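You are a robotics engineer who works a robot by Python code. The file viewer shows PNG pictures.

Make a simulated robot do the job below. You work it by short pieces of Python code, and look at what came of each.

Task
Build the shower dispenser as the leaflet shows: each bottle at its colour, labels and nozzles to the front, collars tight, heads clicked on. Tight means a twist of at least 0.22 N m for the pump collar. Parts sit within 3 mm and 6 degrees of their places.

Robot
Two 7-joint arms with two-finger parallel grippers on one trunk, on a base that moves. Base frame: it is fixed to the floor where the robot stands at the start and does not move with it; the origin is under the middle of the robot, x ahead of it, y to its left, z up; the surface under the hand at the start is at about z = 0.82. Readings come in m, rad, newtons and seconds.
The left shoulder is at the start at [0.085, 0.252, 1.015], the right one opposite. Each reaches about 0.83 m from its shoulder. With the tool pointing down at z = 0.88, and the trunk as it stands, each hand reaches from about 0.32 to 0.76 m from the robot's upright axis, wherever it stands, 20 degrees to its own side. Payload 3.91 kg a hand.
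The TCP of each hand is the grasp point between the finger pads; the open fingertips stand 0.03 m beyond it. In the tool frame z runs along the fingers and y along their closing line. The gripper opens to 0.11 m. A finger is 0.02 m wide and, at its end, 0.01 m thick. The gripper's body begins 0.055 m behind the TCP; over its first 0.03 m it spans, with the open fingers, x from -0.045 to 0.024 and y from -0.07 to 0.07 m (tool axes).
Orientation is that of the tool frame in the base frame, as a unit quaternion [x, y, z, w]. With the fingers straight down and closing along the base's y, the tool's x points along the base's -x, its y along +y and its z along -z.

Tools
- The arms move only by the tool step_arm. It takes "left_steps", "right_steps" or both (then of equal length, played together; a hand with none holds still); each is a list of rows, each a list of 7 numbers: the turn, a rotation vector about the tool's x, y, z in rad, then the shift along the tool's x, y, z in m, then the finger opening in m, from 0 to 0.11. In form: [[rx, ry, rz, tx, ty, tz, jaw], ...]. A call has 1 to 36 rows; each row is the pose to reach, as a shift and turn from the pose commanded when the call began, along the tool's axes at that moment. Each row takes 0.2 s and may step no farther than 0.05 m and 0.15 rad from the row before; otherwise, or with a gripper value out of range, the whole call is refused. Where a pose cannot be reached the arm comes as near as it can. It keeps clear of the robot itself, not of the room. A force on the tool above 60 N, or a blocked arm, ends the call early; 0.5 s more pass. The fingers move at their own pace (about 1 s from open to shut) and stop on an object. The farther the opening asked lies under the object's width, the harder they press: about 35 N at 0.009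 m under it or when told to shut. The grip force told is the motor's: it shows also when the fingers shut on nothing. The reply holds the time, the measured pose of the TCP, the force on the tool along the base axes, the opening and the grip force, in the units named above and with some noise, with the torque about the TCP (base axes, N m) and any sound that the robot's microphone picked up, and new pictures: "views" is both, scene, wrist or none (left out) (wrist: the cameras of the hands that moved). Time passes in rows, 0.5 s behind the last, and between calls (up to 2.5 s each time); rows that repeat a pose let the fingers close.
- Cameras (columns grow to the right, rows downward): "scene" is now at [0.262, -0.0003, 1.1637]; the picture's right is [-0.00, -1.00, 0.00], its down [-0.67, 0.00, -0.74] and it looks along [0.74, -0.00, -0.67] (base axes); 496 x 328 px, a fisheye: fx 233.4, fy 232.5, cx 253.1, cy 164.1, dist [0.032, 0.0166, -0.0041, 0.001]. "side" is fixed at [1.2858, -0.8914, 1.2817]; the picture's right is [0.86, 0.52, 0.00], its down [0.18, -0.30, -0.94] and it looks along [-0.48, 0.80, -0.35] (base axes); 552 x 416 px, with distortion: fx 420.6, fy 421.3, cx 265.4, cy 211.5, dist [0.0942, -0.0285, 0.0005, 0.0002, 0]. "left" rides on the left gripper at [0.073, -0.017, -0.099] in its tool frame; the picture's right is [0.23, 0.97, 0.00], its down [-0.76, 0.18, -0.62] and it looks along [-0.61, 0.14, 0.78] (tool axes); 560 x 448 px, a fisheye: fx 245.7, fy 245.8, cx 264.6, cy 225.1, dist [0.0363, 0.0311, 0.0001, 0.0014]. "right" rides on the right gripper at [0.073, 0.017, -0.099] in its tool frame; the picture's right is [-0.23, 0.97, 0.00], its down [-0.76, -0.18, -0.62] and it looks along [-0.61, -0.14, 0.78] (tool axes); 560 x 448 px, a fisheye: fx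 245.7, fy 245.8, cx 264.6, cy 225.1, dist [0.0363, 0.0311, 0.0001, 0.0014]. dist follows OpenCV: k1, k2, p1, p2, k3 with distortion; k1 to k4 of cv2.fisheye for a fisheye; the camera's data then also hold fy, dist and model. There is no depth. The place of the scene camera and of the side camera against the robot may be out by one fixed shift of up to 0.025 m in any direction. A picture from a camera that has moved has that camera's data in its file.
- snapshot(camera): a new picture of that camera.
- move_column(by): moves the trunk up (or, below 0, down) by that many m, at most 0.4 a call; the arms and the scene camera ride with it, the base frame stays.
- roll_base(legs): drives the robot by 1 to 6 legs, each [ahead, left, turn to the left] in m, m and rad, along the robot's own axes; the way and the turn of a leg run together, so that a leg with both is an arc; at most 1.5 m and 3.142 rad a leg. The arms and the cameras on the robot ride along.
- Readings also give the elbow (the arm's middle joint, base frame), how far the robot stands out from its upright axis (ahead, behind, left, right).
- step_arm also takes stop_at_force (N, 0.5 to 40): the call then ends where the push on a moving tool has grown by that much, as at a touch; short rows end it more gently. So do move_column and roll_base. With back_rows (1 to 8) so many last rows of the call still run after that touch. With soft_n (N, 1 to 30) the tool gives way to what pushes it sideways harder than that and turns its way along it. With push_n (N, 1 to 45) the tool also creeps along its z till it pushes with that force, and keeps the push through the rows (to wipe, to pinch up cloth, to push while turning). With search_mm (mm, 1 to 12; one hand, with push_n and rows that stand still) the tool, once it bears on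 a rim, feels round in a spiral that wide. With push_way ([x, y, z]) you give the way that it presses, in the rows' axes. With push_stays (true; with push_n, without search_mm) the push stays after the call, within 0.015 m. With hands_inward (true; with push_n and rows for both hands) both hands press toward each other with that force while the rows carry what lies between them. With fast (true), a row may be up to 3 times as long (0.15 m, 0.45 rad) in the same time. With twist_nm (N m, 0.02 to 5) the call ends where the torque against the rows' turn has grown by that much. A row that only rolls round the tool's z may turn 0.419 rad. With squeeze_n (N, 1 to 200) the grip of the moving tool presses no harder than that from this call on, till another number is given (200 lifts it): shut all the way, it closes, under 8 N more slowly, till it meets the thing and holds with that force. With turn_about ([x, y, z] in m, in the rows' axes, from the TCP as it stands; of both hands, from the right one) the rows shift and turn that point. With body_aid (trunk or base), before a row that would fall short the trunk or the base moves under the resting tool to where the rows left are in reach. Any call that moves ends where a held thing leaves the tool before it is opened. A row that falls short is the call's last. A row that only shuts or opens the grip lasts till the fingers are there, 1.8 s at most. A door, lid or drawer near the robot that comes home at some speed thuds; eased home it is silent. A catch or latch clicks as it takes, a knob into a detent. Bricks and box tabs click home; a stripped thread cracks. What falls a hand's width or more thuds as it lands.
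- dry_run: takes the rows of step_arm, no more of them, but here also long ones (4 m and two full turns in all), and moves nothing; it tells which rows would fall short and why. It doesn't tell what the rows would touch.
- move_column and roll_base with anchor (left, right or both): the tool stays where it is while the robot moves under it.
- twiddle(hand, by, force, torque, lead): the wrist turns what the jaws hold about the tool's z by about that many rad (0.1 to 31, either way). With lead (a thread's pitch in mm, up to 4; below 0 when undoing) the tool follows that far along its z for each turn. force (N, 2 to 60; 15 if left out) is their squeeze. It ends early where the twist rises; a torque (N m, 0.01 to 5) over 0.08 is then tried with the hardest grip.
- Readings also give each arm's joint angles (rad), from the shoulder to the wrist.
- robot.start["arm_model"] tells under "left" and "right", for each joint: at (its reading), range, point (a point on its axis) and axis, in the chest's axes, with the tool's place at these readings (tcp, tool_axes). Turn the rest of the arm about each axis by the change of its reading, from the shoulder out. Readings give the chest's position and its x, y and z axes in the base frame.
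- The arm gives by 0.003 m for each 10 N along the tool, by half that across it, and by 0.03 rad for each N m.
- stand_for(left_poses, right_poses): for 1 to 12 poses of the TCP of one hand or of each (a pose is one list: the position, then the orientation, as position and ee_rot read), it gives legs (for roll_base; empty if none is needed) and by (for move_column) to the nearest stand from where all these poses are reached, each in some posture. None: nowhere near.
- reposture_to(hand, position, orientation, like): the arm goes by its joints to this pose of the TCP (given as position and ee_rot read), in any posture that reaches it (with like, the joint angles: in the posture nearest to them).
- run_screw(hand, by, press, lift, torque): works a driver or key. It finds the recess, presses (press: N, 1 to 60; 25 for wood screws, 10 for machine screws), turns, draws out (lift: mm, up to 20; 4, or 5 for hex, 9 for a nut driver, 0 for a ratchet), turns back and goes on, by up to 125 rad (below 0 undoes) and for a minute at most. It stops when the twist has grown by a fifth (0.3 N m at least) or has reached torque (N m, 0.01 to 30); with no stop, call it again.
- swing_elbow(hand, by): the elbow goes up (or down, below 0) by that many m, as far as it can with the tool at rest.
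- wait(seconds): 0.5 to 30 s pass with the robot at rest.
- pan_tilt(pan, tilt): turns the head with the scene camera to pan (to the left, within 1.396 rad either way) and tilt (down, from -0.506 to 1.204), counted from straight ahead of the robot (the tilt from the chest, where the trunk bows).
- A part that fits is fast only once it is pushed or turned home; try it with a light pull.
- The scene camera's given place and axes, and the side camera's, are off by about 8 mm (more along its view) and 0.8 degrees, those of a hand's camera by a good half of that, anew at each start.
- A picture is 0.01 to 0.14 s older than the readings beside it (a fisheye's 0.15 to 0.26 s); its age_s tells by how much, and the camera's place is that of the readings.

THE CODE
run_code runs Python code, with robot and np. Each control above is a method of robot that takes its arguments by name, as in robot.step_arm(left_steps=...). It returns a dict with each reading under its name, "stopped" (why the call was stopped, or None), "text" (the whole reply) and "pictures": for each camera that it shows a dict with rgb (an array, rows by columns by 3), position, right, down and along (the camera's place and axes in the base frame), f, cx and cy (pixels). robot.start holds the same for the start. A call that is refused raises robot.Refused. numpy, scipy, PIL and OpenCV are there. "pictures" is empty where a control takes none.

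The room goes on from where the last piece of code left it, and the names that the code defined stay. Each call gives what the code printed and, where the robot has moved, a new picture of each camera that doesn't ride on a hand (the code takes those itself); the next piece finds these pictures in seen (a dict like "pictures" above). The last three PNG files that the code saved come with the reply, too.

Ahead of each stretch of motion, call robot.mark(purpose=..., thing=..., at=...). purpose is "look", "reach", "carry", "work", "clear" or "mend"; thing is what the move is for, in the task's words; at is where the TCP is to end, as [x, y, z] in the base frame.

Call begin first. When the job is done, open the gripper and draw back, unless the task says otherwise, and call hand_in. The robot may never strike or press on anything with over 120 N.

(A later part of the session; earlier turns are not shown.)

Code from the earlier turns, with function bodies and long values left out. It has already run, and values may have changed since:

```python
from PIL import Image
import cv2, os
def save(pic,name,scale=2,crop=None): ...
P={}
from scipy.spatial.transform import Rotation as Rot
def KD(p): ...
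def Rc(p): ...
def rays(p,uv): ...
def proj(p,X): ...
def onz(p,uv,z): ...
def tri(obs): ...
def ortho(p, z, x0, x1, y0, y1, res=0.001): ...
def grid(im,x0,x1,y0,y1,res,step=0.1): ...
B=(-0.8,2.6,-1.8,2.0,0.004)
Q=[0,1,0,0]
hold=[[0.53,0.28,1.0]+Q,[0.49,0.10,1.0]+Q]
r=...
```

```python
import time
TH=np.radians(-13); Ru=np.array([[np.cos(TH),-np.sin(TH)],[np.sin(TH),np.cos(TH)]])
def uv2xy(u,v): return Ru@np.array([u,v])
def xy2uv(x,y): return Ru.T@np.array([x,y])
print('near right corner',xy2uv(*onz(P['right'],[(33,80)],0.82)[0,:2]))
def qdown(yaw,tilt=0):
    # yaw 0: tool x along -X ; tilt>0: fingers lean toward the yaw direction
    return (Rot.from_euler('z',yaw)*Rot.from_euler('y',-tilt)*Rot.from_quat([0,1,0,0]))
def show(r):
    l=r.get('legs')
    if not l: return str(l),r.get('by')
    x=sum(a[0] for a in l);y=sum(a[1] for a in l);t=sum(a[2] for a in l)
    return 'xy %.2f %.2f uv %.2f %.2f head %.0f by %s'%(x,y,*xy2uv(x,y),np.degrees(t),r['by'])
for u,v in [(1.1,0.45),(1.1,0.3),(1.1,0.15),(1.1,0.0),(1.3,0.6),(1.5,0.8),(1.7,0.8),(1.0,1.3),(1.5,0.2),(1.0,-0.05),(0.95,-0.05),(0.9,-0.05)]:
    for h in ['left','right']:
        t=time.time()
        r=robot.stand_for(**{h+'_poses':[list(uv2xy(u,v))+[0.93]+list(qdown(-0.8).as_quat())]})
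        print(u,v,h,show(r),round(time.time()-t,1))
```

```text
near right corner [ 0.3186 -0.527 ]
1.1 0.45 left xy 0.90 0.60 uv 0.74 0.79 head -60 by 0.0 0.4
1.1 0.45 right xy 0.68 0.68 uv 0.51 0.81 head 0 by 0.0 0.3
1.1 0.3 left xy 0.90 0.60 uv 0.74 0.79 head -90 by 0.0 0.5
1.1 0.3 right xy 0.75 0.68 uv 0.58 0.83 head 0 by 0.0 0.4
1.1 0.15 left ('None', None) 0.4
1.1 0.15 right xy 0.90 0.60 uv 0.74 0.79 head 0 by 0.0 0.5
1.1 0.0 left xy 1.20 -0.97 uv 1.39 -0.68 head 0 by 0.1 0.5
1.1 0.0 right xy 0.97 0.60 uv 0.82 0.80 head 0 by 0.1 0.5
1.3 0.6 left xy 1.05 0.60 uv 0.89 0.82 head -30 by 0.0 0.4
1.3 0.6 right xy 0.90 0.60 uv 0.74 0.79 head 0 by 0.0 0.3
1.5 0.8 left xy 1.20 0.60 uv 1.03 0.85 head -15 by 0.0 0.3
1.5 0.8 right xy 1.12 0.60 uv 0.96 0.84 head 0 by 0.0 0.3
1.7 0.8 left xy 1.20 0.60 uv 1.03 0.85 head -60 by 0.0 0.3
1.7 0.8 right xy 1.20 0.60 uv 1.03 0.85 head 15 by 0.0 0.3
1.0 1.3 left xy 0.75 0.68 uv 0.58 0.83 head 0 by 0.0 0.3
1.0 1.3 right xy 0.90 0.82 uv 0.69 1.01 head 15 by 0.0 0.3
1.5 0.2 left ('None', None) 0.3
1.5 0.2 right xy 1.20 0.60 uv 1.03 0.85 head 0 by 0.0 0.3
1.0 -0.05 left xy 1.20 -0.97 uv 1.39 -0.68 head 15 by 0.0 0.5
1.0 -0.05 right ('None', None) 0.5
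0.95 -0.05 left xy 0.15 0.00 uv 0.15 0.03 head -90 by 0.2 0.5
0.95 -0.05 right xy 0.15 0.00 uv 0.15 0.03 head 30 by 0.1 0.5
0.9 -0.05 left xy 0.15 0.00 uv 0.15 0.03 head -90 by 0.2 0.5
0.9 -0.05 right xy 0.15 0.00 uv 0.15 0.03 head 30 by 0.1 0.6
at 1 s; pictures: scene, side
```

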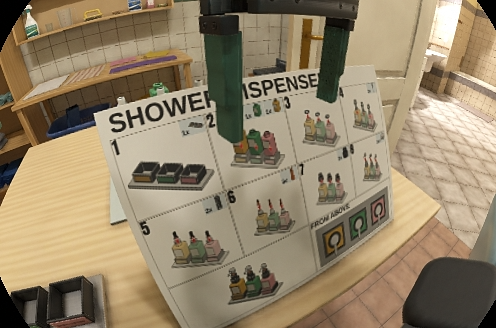

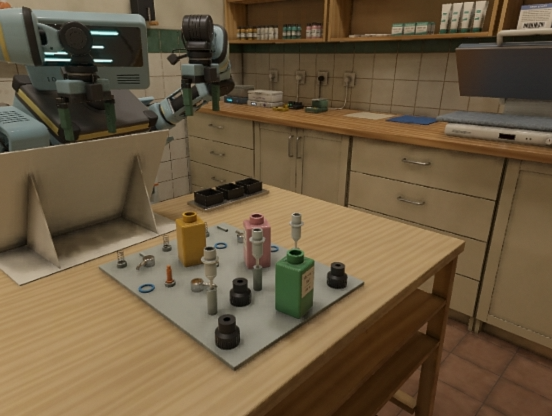

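```python
AM=robot.start['arm_model']
def rodr(a,t):
    K=np.array([[0,-a[2],a[1]],[a[2],0,-a[0]],[-a[1],a[0],0]]);return np.eye(3)+np.sin(t)*K+(1-np.cos(t))*K@K
class Arm:
    def __init__(s,h):
        m=AM[h];s.q0=np.array(m['at']);s.lim=np.array(m['range']);s.pt=np.array(m['point']);s.ax=np.array(m['axis']);s.ax/=np.linalg.norm(s.ax,axis=1)[:,None]
        s.tcp=np.array(m['tcp']);u,_,vt=np.linalg.svd(np.array(m['tool_axes']).T);s.R0=u@vt
    def fk(s,q):
        R=np.eye(3);t=np.zeros(3);pts=[];axs=[]
        for i in range(7):
            pts.append(R@s.pt[i]+t);axs.append(R@s.ax[i])
            Ri=rodr(s.ax[i],q[i]-s.q0[i]);t=t+R@(s.pt[i]-Ri@s.pt[i]);R=R@Ri
        return R@s.tcp+t,R@s.R0,np.array(pts),np.array(axs)
    def ik(s,p,R,q,it=100,marg=0.03):
        q=np.array(q,float)
        for k in range(it):
            x,Rx,pts,axs=s.fk(q);e=np.r_[p-x,0.25*Rot.from_matrix(R@Rx.T).as_rotvec()]
            if np.linalg.norm(e)<1e-4:break
            J=np.r_[np.cross(axs,x-pts).T,0.25*axs.T];free=np.ones(7,bool)
            for _ in range(3):
                Jf=J*free;dq=Jf.T@np.linalg.solve(Jf@Jf.T+1e-4*np.eye(6),e)
                bad=((q<=s.lim[:,0]+marg+1e-9)&(dq<0))|((q>=s.lim[:,1]-marg-1e-9)&(dq>0))
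                if not bad.any():break
                free&=~bad
            dq*=min(1,0.3/max(abs(dq).max(),1e-9));q=np.clip(q+dq,s.lim[:,0]+marg,s.lim[:,1]-marg)
        return q,np.linalg.norm(e)
AL,AR=Arm('left'),Arm('right')
def chest_for(u,v,head,dz=0.12,pitch=0.609,fx=0.0687):
    Rz=Rot.from_euler('z',head).as_matrix();return np.r_[uv2xy(u,v),0]+Rz@np.array([fx,0,1.0278+dz]),Rz@Rot.from_euler('y',pitch).as_matrix()
def iks(A,ch,p,R,n=12,seed=0):
    rng=np.random.default_rng(seed);out=[]
    for i in range(n):
        q,e=A.ik(ch[1].T@(np.array(p)-ch[0]),ch[1].T@R,rng.uniform(A.lim[:,0],A.lim[:,1]),60)
        if e<1e-3: out.append(q)
    return out
def Rt(yaw,tilt=0):
    # camera stands toward 'yaw' (base azimuth); tilt>0 leans the fingers toward that azimuth (camera on top)
    return (Rot.from_euler('z',yaw)*Rot.from_euler('y',-tilt)*Rot.from_euler('x',np.pi)).as_matrix()
ch=chest_for(0.8,0.79,np.radians(-174))
sh=ch[0]+ch[1]@AL.pt[1];print(sh,xy2uv(*sh[:2]))
tg=dict(seal3=(0.778,-0.215,0.85),seal2=(0.723,0.023,0.855),seal1=(0.838,0.106,0.855),spr3=(0.64,-0.2,0.88),col3=(1.01,-0.207,0.87),green=(1.017,-0.05,0.95),hy=(0.444,0.385,0.98),hp=(0.444,0.21,0.98),hyH=(0.444,0.385,1.13),hpH=(0.444,0.21,1.13))
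for k,(u,v,z) in tg.items():
    p=np.r_[uv2xy(u,v),z];az=np.arctan2(*(p-sh)[1::-1])
    for flip in (0,1):
        for t in (0,15,25,35,45,55):
            R=Rt(az,np.radians(t)) if not flip else Rt(az+np.pi,-np.radians(t))
            s=iks(AL,ch,p,R,8)
            if s:
                s.sort(key=lambda q:-np.min(np.r_[q-AL.lim[:,0],AL.lim[:,1]-q]))
                print(k,'az %.0f'%np.degrees(az),'camtop' if not flip else 'camlow',t,np.round(s[0],2),len(s));break
```

```text
[0.8989 0.3303 1.1364] [0.8016 0.524 ]
seal3 az -105 camtop 35 [ 1.44  1.13  0.34  0.19 -2.83  0.85  0.04] 2
seal3 az -105 camlow 35 [ 1.77  1.08  2.13  0.19 -1.64 -0.74 -0.14] 3
seal2 az -112 camtop 0 [ 2.33  0.45  1.96  1.47  1.37  1.14 -0.76] 4
seal2 az -112 camlow 0 [ 2.26  0.43  1.91  1.47 -1.69 -1.21 -0.78] 6
seal1 az -98 camtop 0 [ 2.1   0.44  1.82  1.87  1.7   1.38 -1.  ] 4
seal1 az -98 camlow 0 [ 2.39  0.52  1.91  1.87 -1.63 -1.1  -1.02] 5
spr3 az -116 camtop 35 [-1.06  2.    0.88  0.35 -0.95  0.69  0.21] 5
spr3 az -116 camlow 35 [ 2.01  0.85  1.97  0.35 -1.64 -0.77 -0.26] 6
col3 az -87 camtop 45 [ 1.09  1.54 -1.83  0.39 -0.33  0.38  0.12] 4
col3 az -87 camlow 45 [ 0.09  1.3   0.65  0.39 -2.    0.64 -2.8 ] 4
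green az -82 camtop 0 [-0.94  1.16  1.59  0.8  -1.6   1.59  0.42] 4
green az -82 camlow 0 [ 2.43  1.21  1.54  0.8  -1.77 -1.49 -0.41] 5
hy az -172 camtop 0 [-0.63  2.16  1.27  2.05 -1.42  1.47  1.07] 5
hy az -172 camlow 0 [-0.07  2.47  0.51  2.05 -1.08  0.98 -2.25] 2
hp az -152 camtop 0 [-0.5   2.01  1.06  1.66 -1.39  1.47  0.85] 4
hp az -152 camlow 0 [-0.14  2.2   0.48  1.66 -1.13  1.2  -2.38] 4
hyH az -172 camtop 0 [-0.27  2.24  1.26  1.88 -1.1   1.68  0.98] 5
hyH az -172 camlow 0 [ 0.08  2.39  0.76  1.88 -0.9   1.42 -2.33] 2
hpH az -152 camtop 0 [-0.04  2.18  0.77  1.5  -1.1   1.63  0.74] 6
hpH az -152 camlow 0 [-0.06  2.18  0.8   1.5  -1.11  1.64 -2.4 ] 4
at 1 s; pictures: none, as the robot has not moved
```

```python
def twist(p0,p1):
    # poses (x,y,th) -> constant-twist leg
    d=Rot.from_euler('z',-p0[2]).as_matrix()[:2,:2]@(np.array(p1[:2])-p0[:2]);t=p1[2]-p0[2]
    V=np.eye(2) if abs(t)<1e-6 else np.array([[np.sin(t),-(1-np.cos(t))],[1-np.cos(t),np.sin(t)]])/t
    return [*map(float,np.linalg.solve(V,d)),float(t)]
def arc(p0,leg,n=20):
    out=[]
    for s in np.linspace(0,1,n):
        t=leg[2]*s;V=np.eye(2) if abs(t)<1e-6 else np.array([[np.sin(t),-(1-np.cos(t))],[1-np.cos(t),np.sin(t)]])/t
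        out.append([*(np.array(p0[:2])+Rot.from_euler('z',p0[2]).as_matrix()[:2,:2]@V@(np.array(leg[:2])*s)),p0[2]+t])
    return np.array(out)
WP=[np.array([0,0,0.]),np.r_[uv2xy(0.07,0.80),np.radians(-65)],np.r_[uv2xy(0.45,0.88),np.radians(-125)],np.r_[uv2xy(0.80,0.80),np.radians(-174)]]
for a,b in zip(WP[:-1],WP[1:]):
    l=twist(a,b);pa=arc(a,l);uvs=np.array([xy2uv(*p[:2]) for p in pa])
    d=np.hypot(np.maximum(0,0.297-uvs[:,0]),np.maximum(0,uvs[:,1]-0.49))
    print(np.round(l,3),'min table dist',d.min().round(3),'max v',uvs[:,1].max().round(3),'min u',uvs[:,0].min().round(3))
robot.mark(purpose="reach",thing="bottles",at=[0.489,0.09,1.257])
r=robot.move_column(by=0.12);print(r['text'])
VIEWS=[]
def snap(c):
    r=robot.snapshot(camera=c);p=r['pictures'][c];p['name']=c;p['rd']={k:v for k,v in r.items() if k not in('pictures','text')};return p
V1={c:snap(c) for c in ['left','right','scene']}
print(V1['left']['rd'].keys())
save(V1['left'],'l.png',2);save(V1['right'],'r.png',2)
```

```text
[-0.212  0.821 -1.134] min table dist 0.297 max v 0.8 min u -0.084
[-0.028  0.406 -1.047] min table dist 0.384 max v 0.899 min u 0.07
[-0.205  0.308 -0.855] min table dist 0.31 max v 0.889 min u 0.45
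time: 3.5
left_position: [0.4888, 0.0896, 1.2574]
left_ee_rot: [0.0, 1.0, 0.0, -0.001]
left_ft_force: [-0.1, -0.4, 0.0]
left_wrist_torque: [0.0, 0.0, -0.01]
left_gripper_width: 0.11
left_gripper_force: 0.0
left_joint angles: [2.595, 0.295, -1.415, 1.255, -1.129, 2.007, -2.04]
left_elbow: [0.3417, 0.323, 1.3033]
right_position: [0.3799, -0.2073, 1.2255]
right_ee_rot: [0.0, 1.0, 0.0, 0.0]
right_ft_force: [0.6, -0.2, -0.5]
right_wrist_torque: [-0.02, 0.01, 0.02]
right_gripper_width: 0.11
right_gripper_force: 0.0
right_joint angles: [0.129, 2.478, 0.929, 1.881, -0.668, 1.592, -2.232]
right_elbow: [0.1762, -0.4357, 1.3824]
trunk travel left (down, up): [-0.395, 0.119]
robot x, y, heading: [-0.0016, 0.0005, -0.003]
stands out: [0.539, 0.293, 0.393, 0.516]
chest position: [0.0476, -0.0009, 1.1406]
chest axes: [[0.8884, 0.0, -0.459], [0.0, 1.0, 0.0], [0.459, 0.0, 0.8884]]
head pan, tilt: [-0.719, 0.661]
dict_keys(['stopped', 'taken'])
at 4 s; pictures: scene, side, l.png, r.png
```

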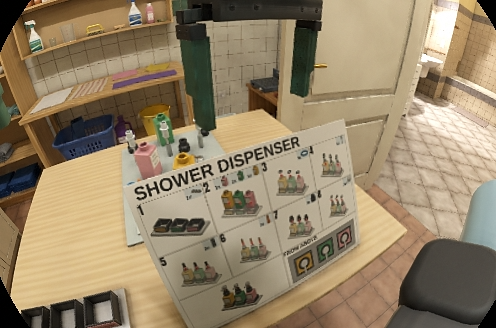

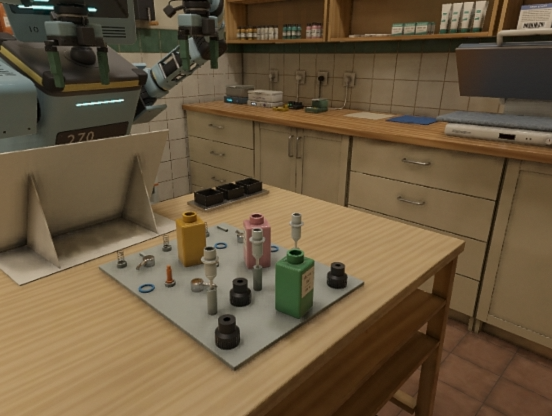

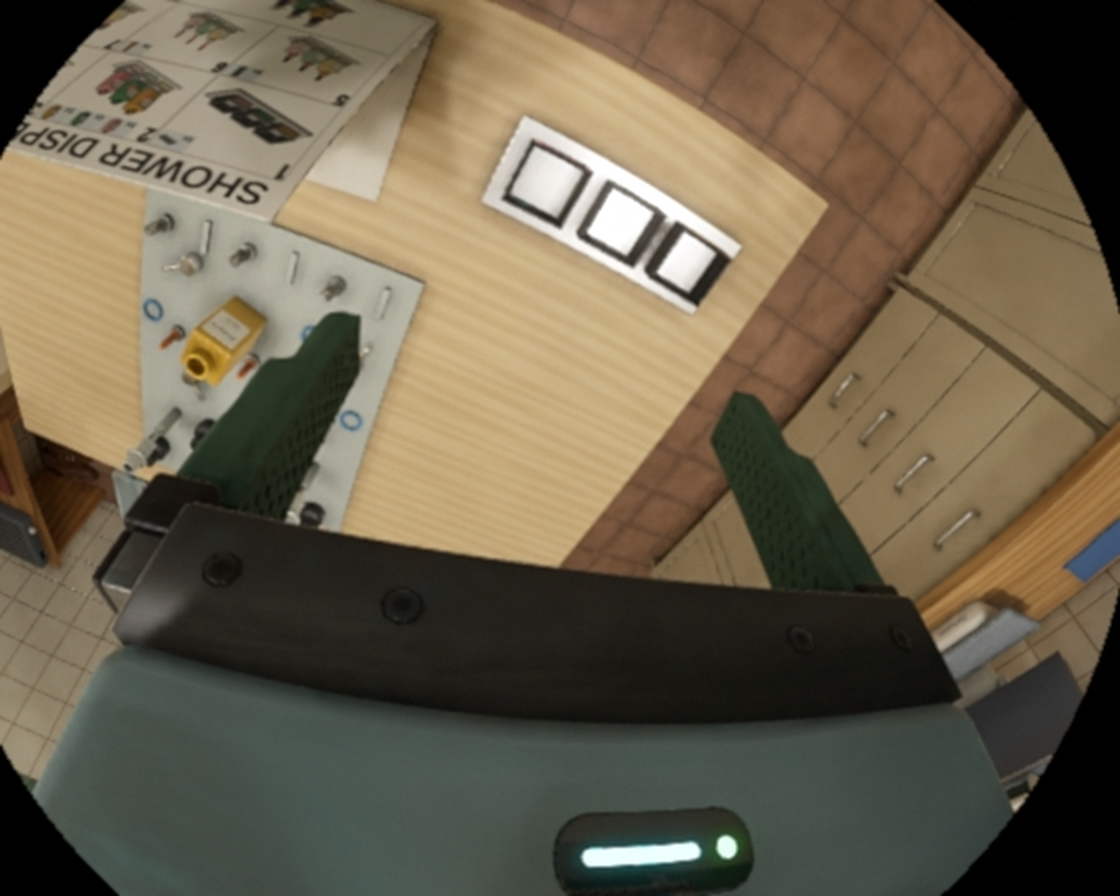

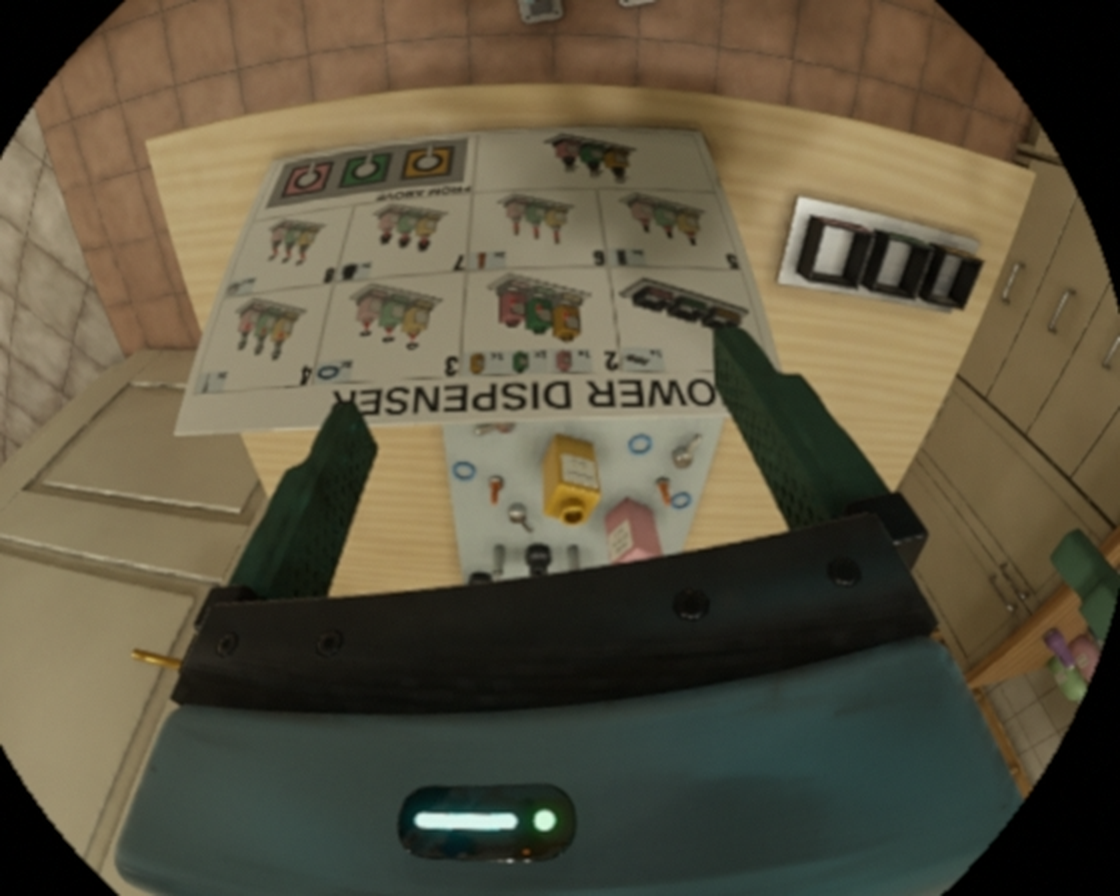

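```python
robot.mark(purpose="reach",thing="bottles",at=[0.42,0.30,1.257])
r=robot.roll_base(legs=[twist(WP[0],WP[1]),twist(WP[1],WP[2])]);print(r['text'])
R2=r
V2={c:snap(c) for c in ['left','right','scene']}
save(V2['left'],'l.png',2);save(V2['right'],'r.png',2)
print(WP[2],r.keys())
```

```text
time: 14.9
left_position: [0.433, 0.3027, 1.2586]
left_ee_rot: [0.885, 0.466, 0.0, 0.0]
left_ft_force: [0.0, 0.4, 0.7]
left_wrist_torque: [-0.03, 0.03, 0.03]
left_gripper_width: 0.11
left_gripper_force: 0.0
left_joint angles: [2.599, 0.295, -1.415, 1.253, -1.127, 2.009, -2.039]
left_elbow: [0.706, 0.2897, 1.3073]
right_position: [0.2505, 0.5601, 1.2262]
right_ee_rot: [0.885, 0.465, -0.001, 0.001]
right_ft_force: [-0.1, -0.9, -0.2]
right_wrist_torque: [-0.01, 0.02, 0.0]
right_gripper_width: 0.11
right_gripper_force: 0.0
right_joint angles: [0.131, 2.478, 0.93, 1.88, -0.668, 1.592, -2.232]
right_elbow: [0.1765, 0.8594, 1.3866]
trunk travel left (down, up): [-0.395, 0.12]
robot x, y, heading: [0.6359, 0.7542, -2.172]
stands out: [0.538, 0.293, 0.393, 0.516]
chest position: [0.6085, 0.7161, 1.1405]
chest axes: [[-0.5026, -0.7329, -0.4586], [0.8247, -0.5656, 0.0001], [-0.2595, -0.3781, 0.8886]]
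head pan, tilt: [-0.719, 0.661]
cut short: leg 1
[ 0.6364  0.7562 -2.1817] dict_keys(['stopped', 'text', 'time', 'left_position', 'left_ee_rot', 'left_ft_force', 'left_wrist_torque', 'left_gripper_width', 'left_gripper_force', 'left_joint angles', 'left_elbow', 'right_position', 'right_ee_rot', 'right_ft_force', 'right_wrist_torque', 'right_gripper_width', 'right_gripper_force', 'right_joint angles', 'right_elbow', 'trunk travel left (down, up)', 'robot x, y, heading', 'stands out', 'chest position', 'chest axes', 'head pan, tilt', 'cut short', 'pictures'])
at 15 s; pictures: scene, side, l.png, r.png
```

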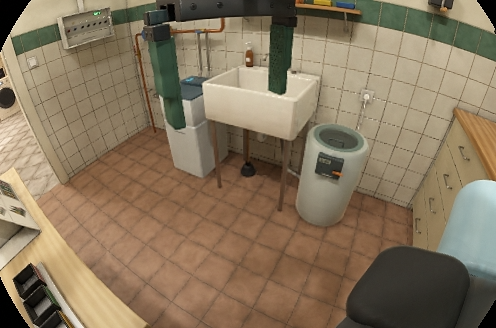

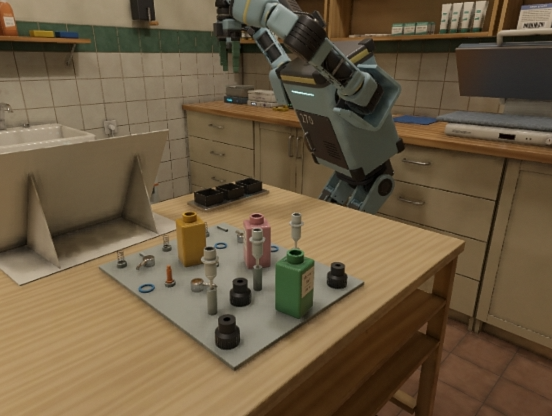

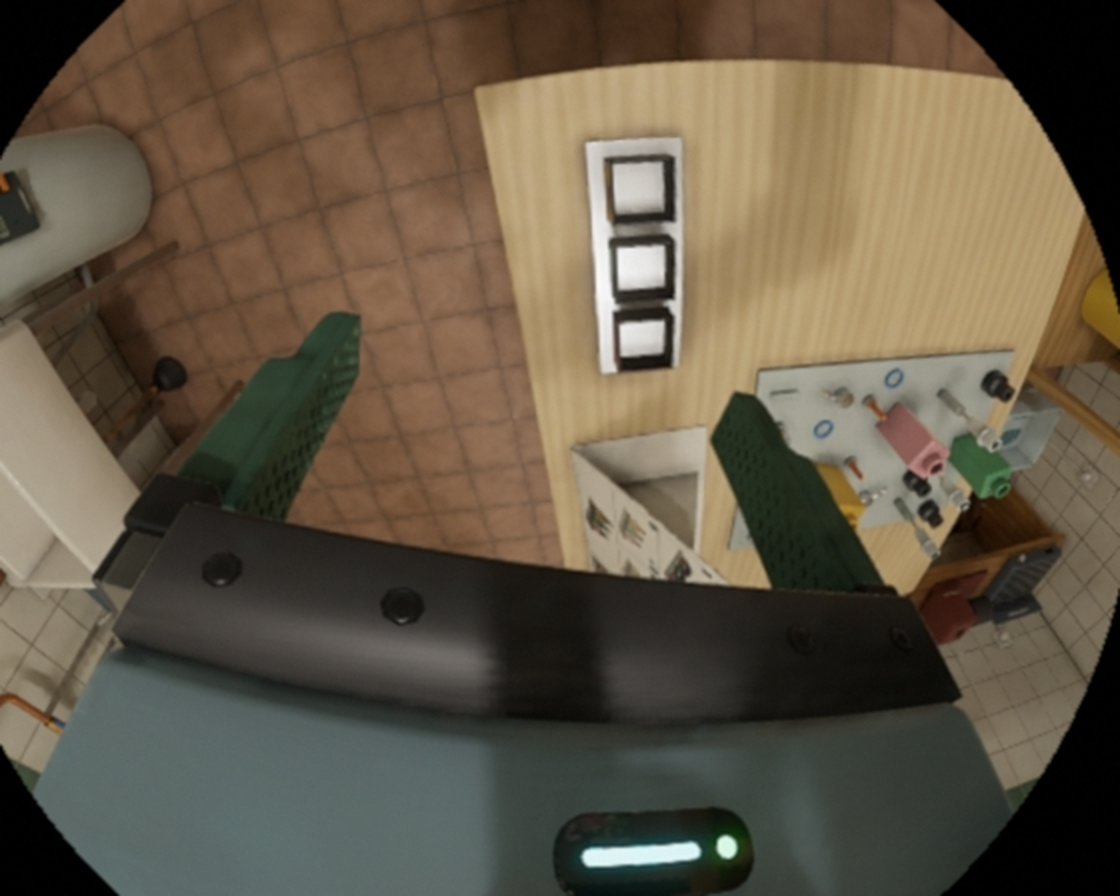

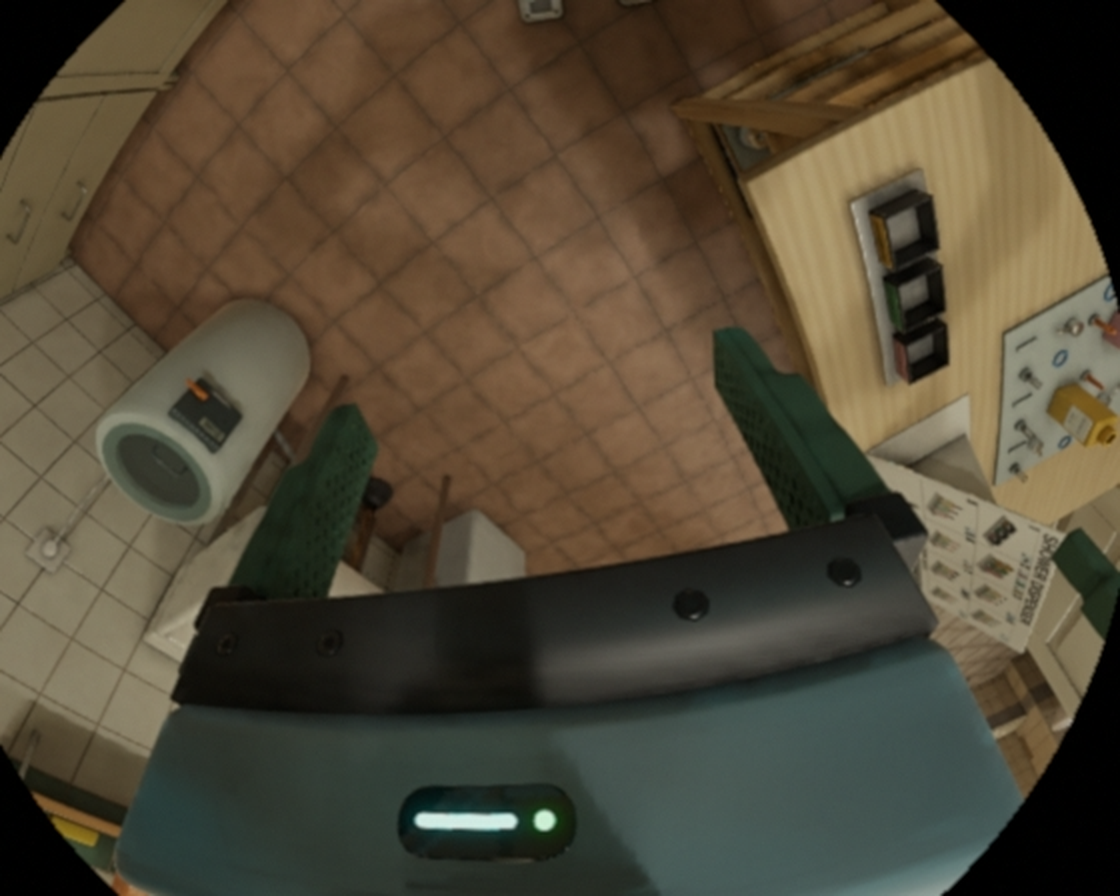

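```python
print(R2['cut short'])
def show2(r,p0):
    l=r.get('legs')
    if not l: return str(l),r.get('by')
    p=np.array(p0,float)
    for g in l: p=arc(p,g,2)[-1]
    return 'uv %.3f %.3f head %.0f by %s'%(*xy2uv(*p[:2]),np.degrees(p[2]),r['by'])
p0=R2['robot x, y, heading']
for u in (0.55,0.7,0.8,0.9,1.0):
  for v in (-0.02,-0.06,-0.09,-0.12,-0.15):
    r=robot.stand_for(left_poses=[list(uv2xy(u,v))+[0.93]+list(Rot.from_matrix(Rt(np.radians(-103))).as_quat())])
    print(u,v,show2(r,p0))
save(V2['right'],'r.png',5,(240,0,560,200))
```

```text
leg 1
0.55 -0.02 uv 0.173 0.584 head -124 by 0.0
0.55 -0.06 uv 0.173 0.584 head -124 by 0.0
0.55 -0.09 uv 0.049 0.472 head -124 by 0.0
0.55 -0.12 uv 0.091 0.374 head -124 by 0.0
0.55 -0.15 uv 0.091 0.374 head -124 by 0.0
0.7 -0.02 uv 0.091 0.374 head -124 by 0.0
0.7 -0.06 uv 0.091 0.374 head -124 by 0.0
0.7 -0.09 uv 0.091 0.374 head -124 by 0.0
0.7 -0.12 uv 0.064 0.304 head -124 by 0.0
0.7 -0.15 uv 0.106 0.207 head -124 by 0.0
0.8 -0.02 uv 0.106 0.207 head -124 by 0.0
0.8 -0.06 uv 0.106 0.207 head -124 by 0.0
0.8 -0.09 uv 0.106 0.207 head -124 by 0.0
0.8 -0.12 uv 0.106 0.207 head -124 by 0.0
0.8 -0.15 uv 0.106 0.207 head -124 by 0.0
0.9 -0.02 uv 0.121 0.040 head -94 by 0.0
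0.9 -0.06 uv 0.121 0.040 head -94 by 0.0
0.9 -0.09 uv 0.121 0.040 head -94 by 0.0
0.9 -0.12 uv 0.121 0.040 head -94 by 0.0
0.9 -0.15 uv 0.121 0.040 head -94 by 0.0
1.0 -0.02 uv 0.826 0.811 head -154 by 0.0
1.0 -0.06 uv 1.427 0.494 head -184 by 0.0
1.0 -0.09 uv 1.427 0.494 head -184 by 0.0
1.0 -0.12 uv 1.470 0.397 head -184 by 0.0
1.0 -0.15 uv 1.442 0.327 head -184 by 0.0
at 15 s; pictures: scene, side, r.png
```

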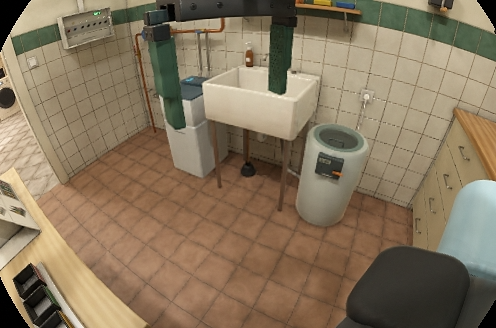

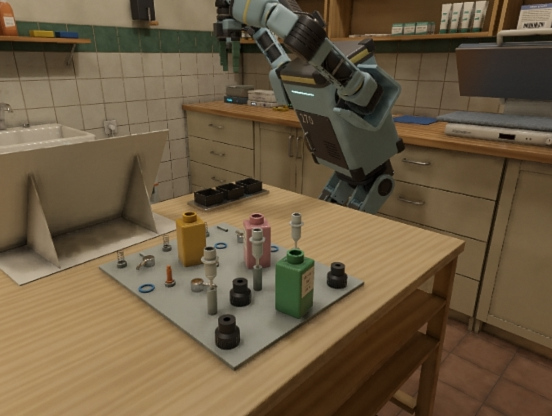

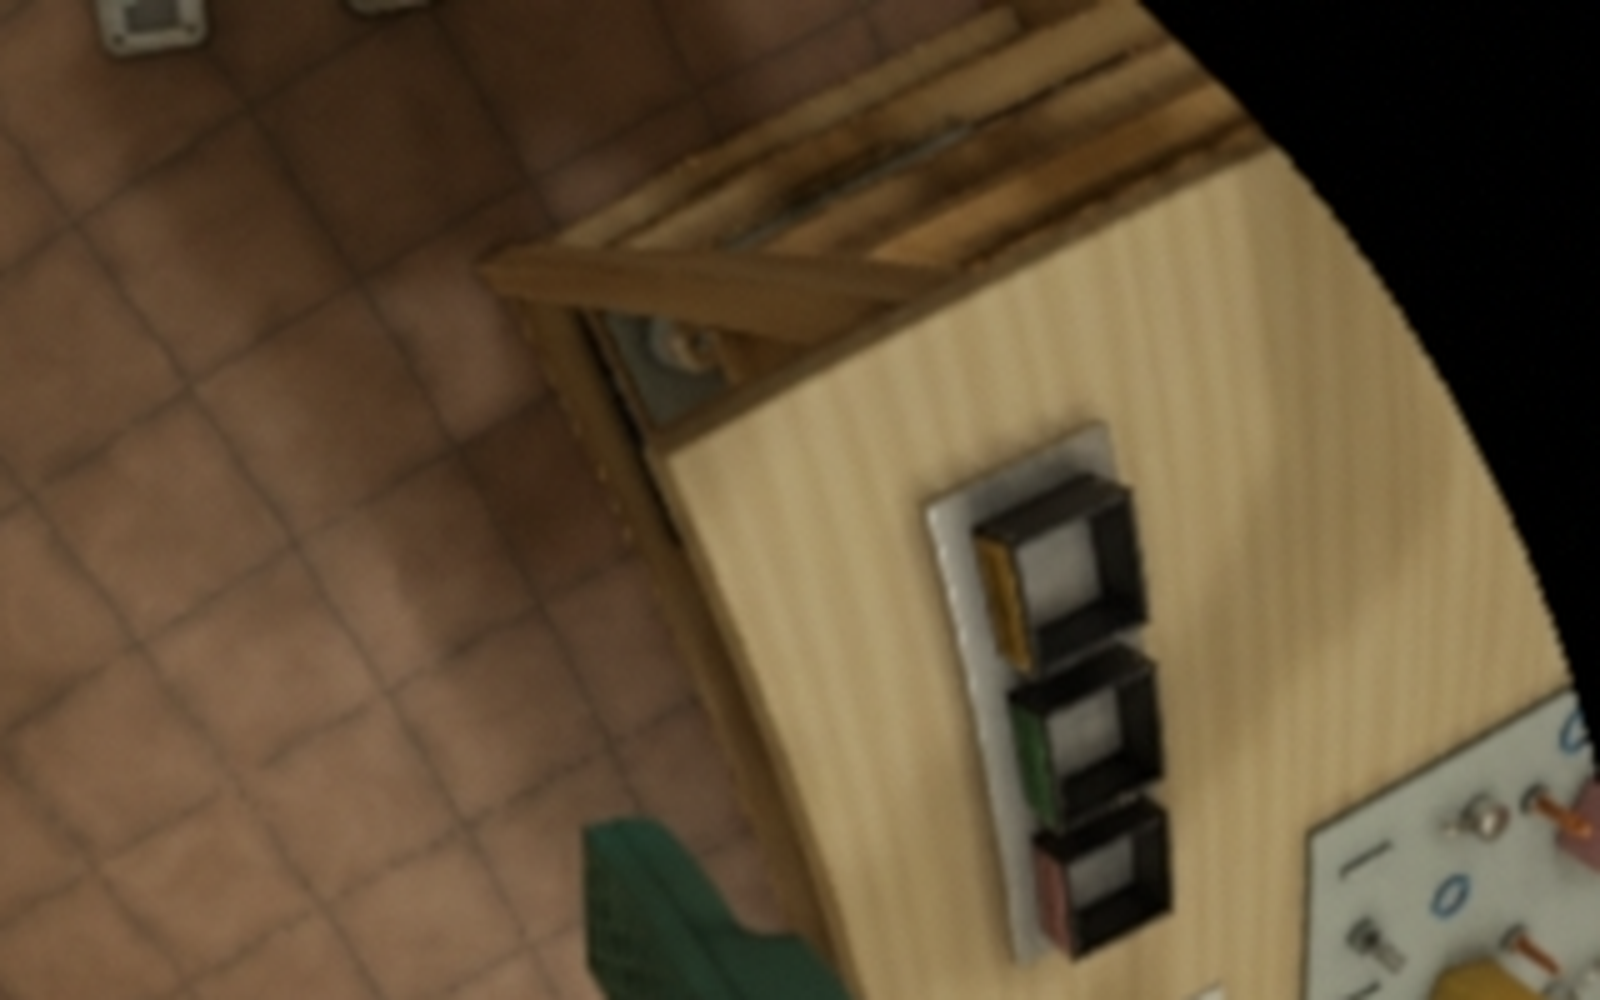

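```python
def torobot(X,p0): 
    X=np.atleast_2d(X);return (X[:,:2]-p0[:2])@Rot.from_euler('z',p0[2]).as_matrix()[:2,:2]
p0=np.array(R2['robot x, y, heading'])
print('toes',torobot(onz(V2['right'],[(261,11),(282,10),(311,2),(326,2)],0.04),p0))
print('table leg foot',xy2uv(*onz(V2['right'],[(336,54)],0.0)[0,:2]),'top corner',xy2uv(*onz(V2['right'],[(373.5,91)],0.82)[0,:2]))
robot.mark(purpose="look",thing="tray and holder",at=R2['left_position'])
r=robot.pan_tilt(pan=1.25,tilt=1.0)
V2['scene2']=r['pictures']['scene'];print({k:v for k,v in V2['scene2'].items() if k!='rgb'})
save(V2['scene2'],'a.png',3)
```

```text
toes [[ 0.0988 -0.1602]
 [ 0.1146 -0.0666]
 [ 0.1012  0.0705]
 [ 0.1108  0.139 ]]
table leg foot [0.4647 0.4827] top corner [0.3117 0.493 ]
{'position': array([0.624 , 0.5885, 1.2603]), 'right': array([-0.7972, -0.6037,  0.    ]), 'down': array([-0.508 ,  0.6708, -0.5403]), 'along': array([ 0.3262, -0.4308, -0.8414]), 'f': 233.4, 'cx': 253.1, 'cy': 164.1, 'fy': 232.5, 'dist': array([ 0.032 ,  0.0166, -0.0041,  0.001 ]), 'model': 'fisheye', 'age_s': 0.164}
at 17 s; pictures: scene, side, a.png
```

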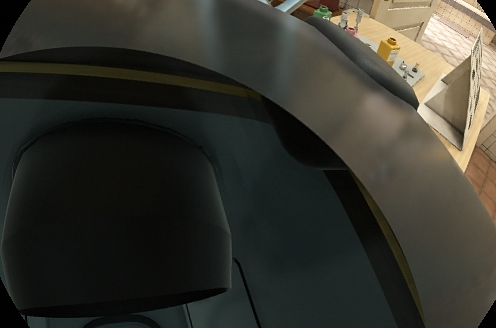

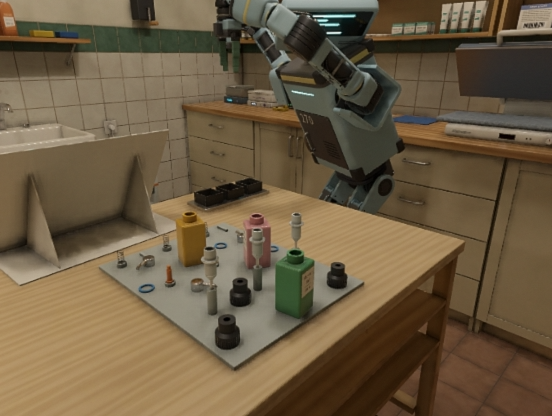

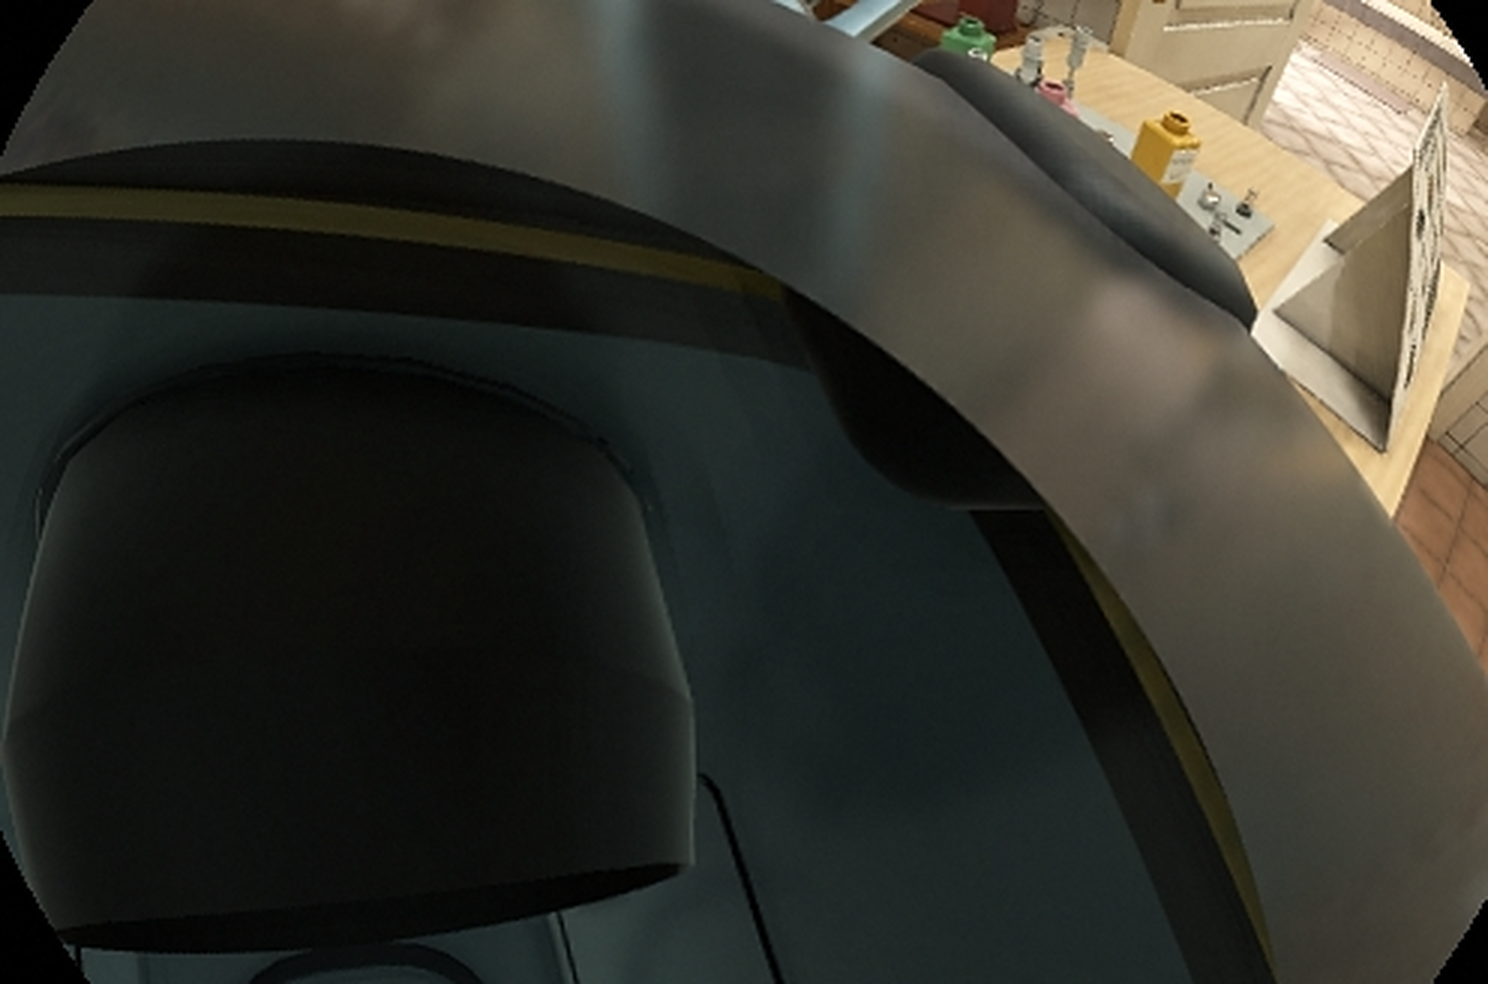

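```python
sd=snap('side');V2['side']=sd
im=sd['rgb'].copy()
im=cv2.resize(im[20:240,240:460],None,fx=5,fy=5,interpolation=cv2.INTER_LANCZOS4)
Rz=Rot.from_euler('z',p0[2]).as_matrix()
for z,col in ((0.7,(255,0,0)),(0.8,(0,255,0))):
  for x in (-0.2,-0.1,0,0.1):
    for y in (0,0.1,0.2):
        q=(proj(sd,np.r_[p0[:2],0]+Rz@[x,y,z])[0]-[240,20]+0.5)*5
        cv2.circle(im,tuple(q.astype(int)),3,col,-1);cv2.putText(im,'%.1f,%.1f'%(x,y),tuple(q.astype(int)),0,0.4,col,1)
for k in ['left_position','left_elbow','chest position']:
    q=(proj(sd,R2[k])[0]-[240,20]+0.5)*5;cv2.circle(im,tuple(q.astype(int)),5,(255,255,0),-1)
Image.fromarray(im).save('a.png')
save(V2['right'],'b.png',8,(230,0,360,40));save(P['right'],'c.png',8,(230,0,360,40))
for n,p,pp in (('0',P['right'],np.zeros(3)),('2',V2['right'],p0)):
    for z in (0.04,0.45): print(n,z,torobot(onz(p,[(261,6),(296,4)] if n=='0' else [(261,11),(282,10),(311,2),(326,2)],z),pp))
```

```text
0 0.04 [[ 0.0946 -0.1571]
 [ 0.1157 -0.0154]]
0 0.45 [[ 0.1688 -0.1692]
 [ 0.1825 -0.0773]]
2 0.04 [[ 0.0988 -0.1602]
 [ 0.1146 -0.0666]
 [ 0.1012  0.0705]
 [ 0.1108  0.139 ]]
2 0.45 [[ 0.1644 -0.1699]
 [ 0.1752 -0.1062]
 [ 0.1661 -0.0129]
 [ 0.1727  0.0338]]
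at 17 s; pictures: a.png, b.png, c.png
```

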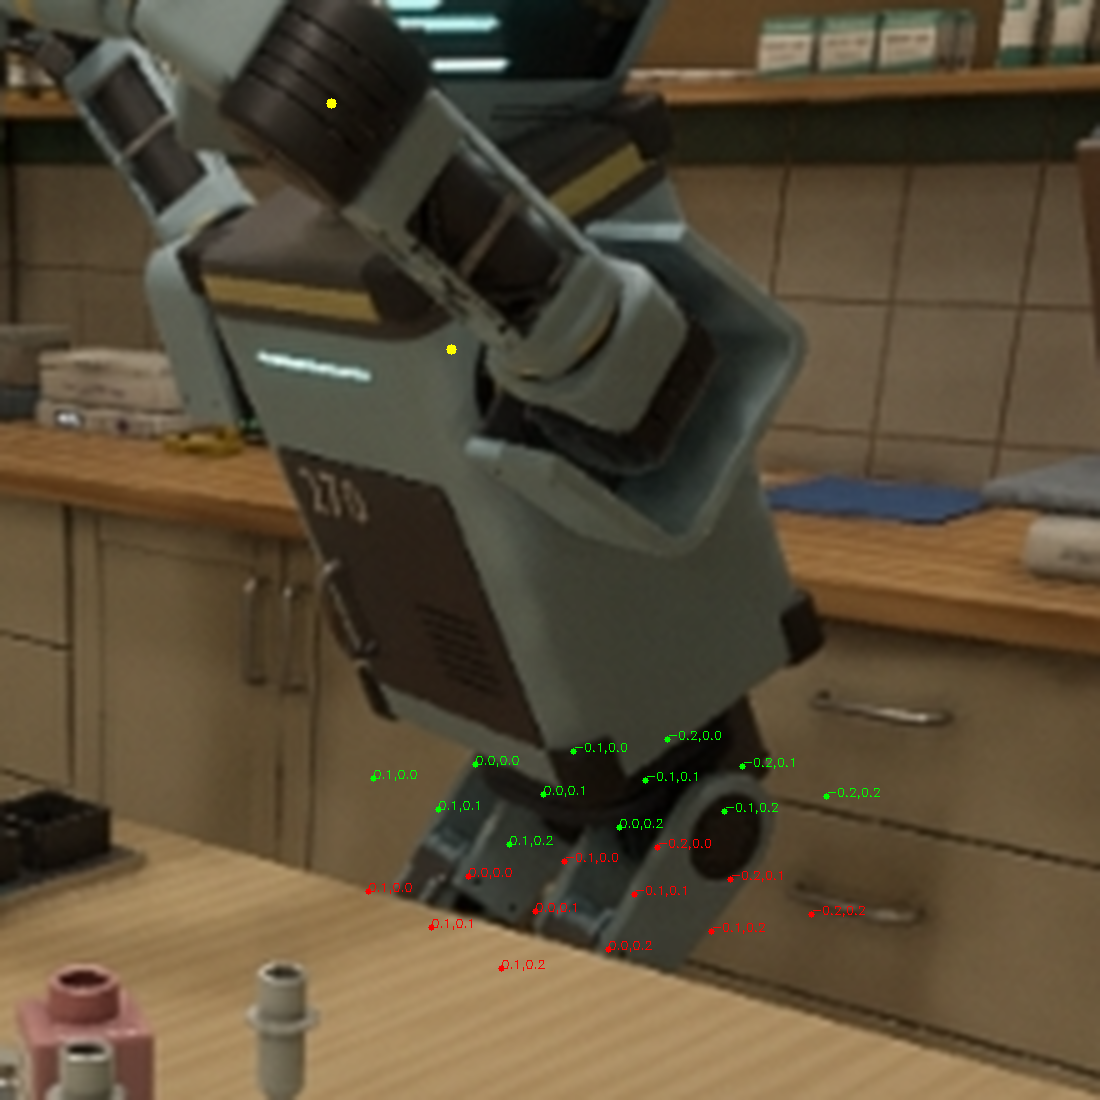

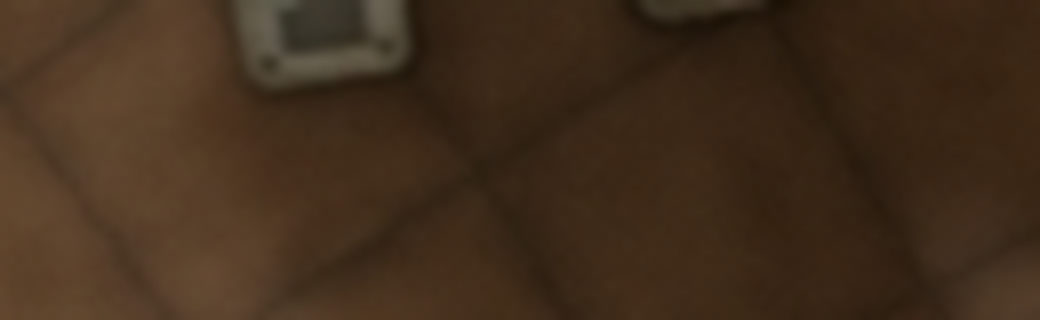

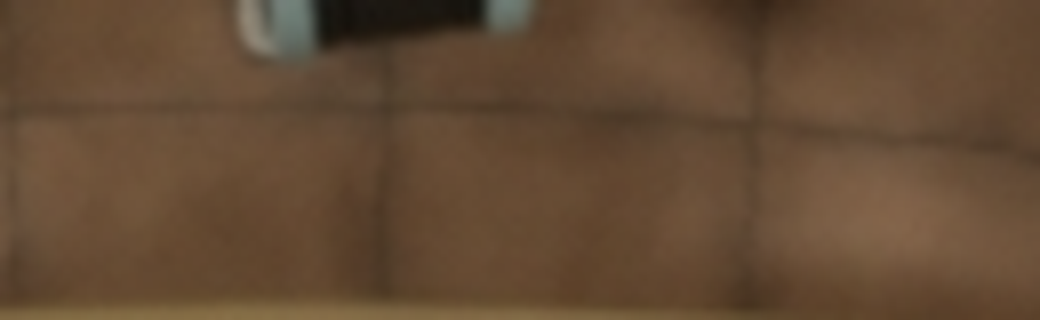

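```python
robot.mark(purpose="look",thing="tray and holder",at=R2['left_position'])
robot.pan_tilt(pan=1.15,tilt=0.5)
goal=np.r_[uv2xy(0.85,0.745),np.radians(-185)]
leg=twist(p0,goal);pa=arc(p0,leg,8)
print(np.round(leg,3));print(np.array([[*xy2uv(*p[:2]),np.degrees(p[2])+13] for p in pa]))
tcp_end=goal[:2]+Rot.from_euler('z',goal[2]).as_matrix()[:2,:2]@[0.489,0.09]
robot.mark(purpose="reach",thing="bottles",at=[*map(float,tcp_end),1.258])
r=robot.roll_base(legs=[leg]);print(r['text']);R3=r
print(xy2uv(*r['robot x, y, heading'][:2]))
V3={c:snap(c) for c in ['left','right','scene','side']}
save(V3['left'],'l.png',2);save(V3['scene'],'a.png',3)
```

```text
[-0.243  0.369 -1.057]
[[   0.4499    0.8779 -111.4464]
 [   0.5125    0.8862 -120.0969]
 [   0.5755    0.885  -128.7475]
 [   0.6377    0.8744 -137.398 ]
 [   0.6975    0.8545 -146.0485]
 [   0.7537    0.8258 -154.699 ]
 [   0.8049    0.7891 -163.3495]
 [   0.85      0.745  -172.    ]]
time: 26.6
left_position: [0.4877, 0.481, 1.2584]
left_ee_rot: [1.0, -0.004, 0.0, 0.0]
left_ft_force: [0.0, -0.2, 0.2]
left_wrist_torque: [-0.01, 0.0, 0.0]
left_gripper_width: 0.11
left_gripper_force: 0.0
left_joint angles: [2.599, 0.295, -1.415, 1.255, -1.127, 2.009, -2.039]
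left_elbow: [0.6358, 0.2481, 1.3087]
right_position: [0.6003, 0.7764, 1.2256]
right_ee_rot: [1.0, -0.004, -0.002, 0.0]
right_ft_force: [0.1, -0.3, -0.7]
right_wrist_torque: [0.01, 0.01, 0.01]
right_gripper_width: 0.11
right_gripper_force: 0.1
right_joint angles: [0.131, 2.478, 0.93, 1.88, -0.668, 1.592, -2.232]
right_elbow: [0.8043, 1.0073, 1.3838]
trunk travel left (down, up): [-0.395, 0.12]
robot x, y, heading: [0.9809, 0.5663, 3.138]
stands out: [0.538, 0.293, 0.393, 0.516]
chest position: [0.9309, 0.5666, 1.1409]
chest axes: [[-0.8885, 0.0075, -0.4588], [-0.0085, -1.0, 0.0], [-0.4587, 0.0039, 0.8886]]
head pan, tilt: [1.15, 0.501]
stops so far: 1
stopped in leg 1: the robot was blocked (the scanner: something stands in the base's way); the commanded pose is now the measured one
[0.8284 0.7724]
at 27 s; pictures: scene, side, l.png, a.png
```

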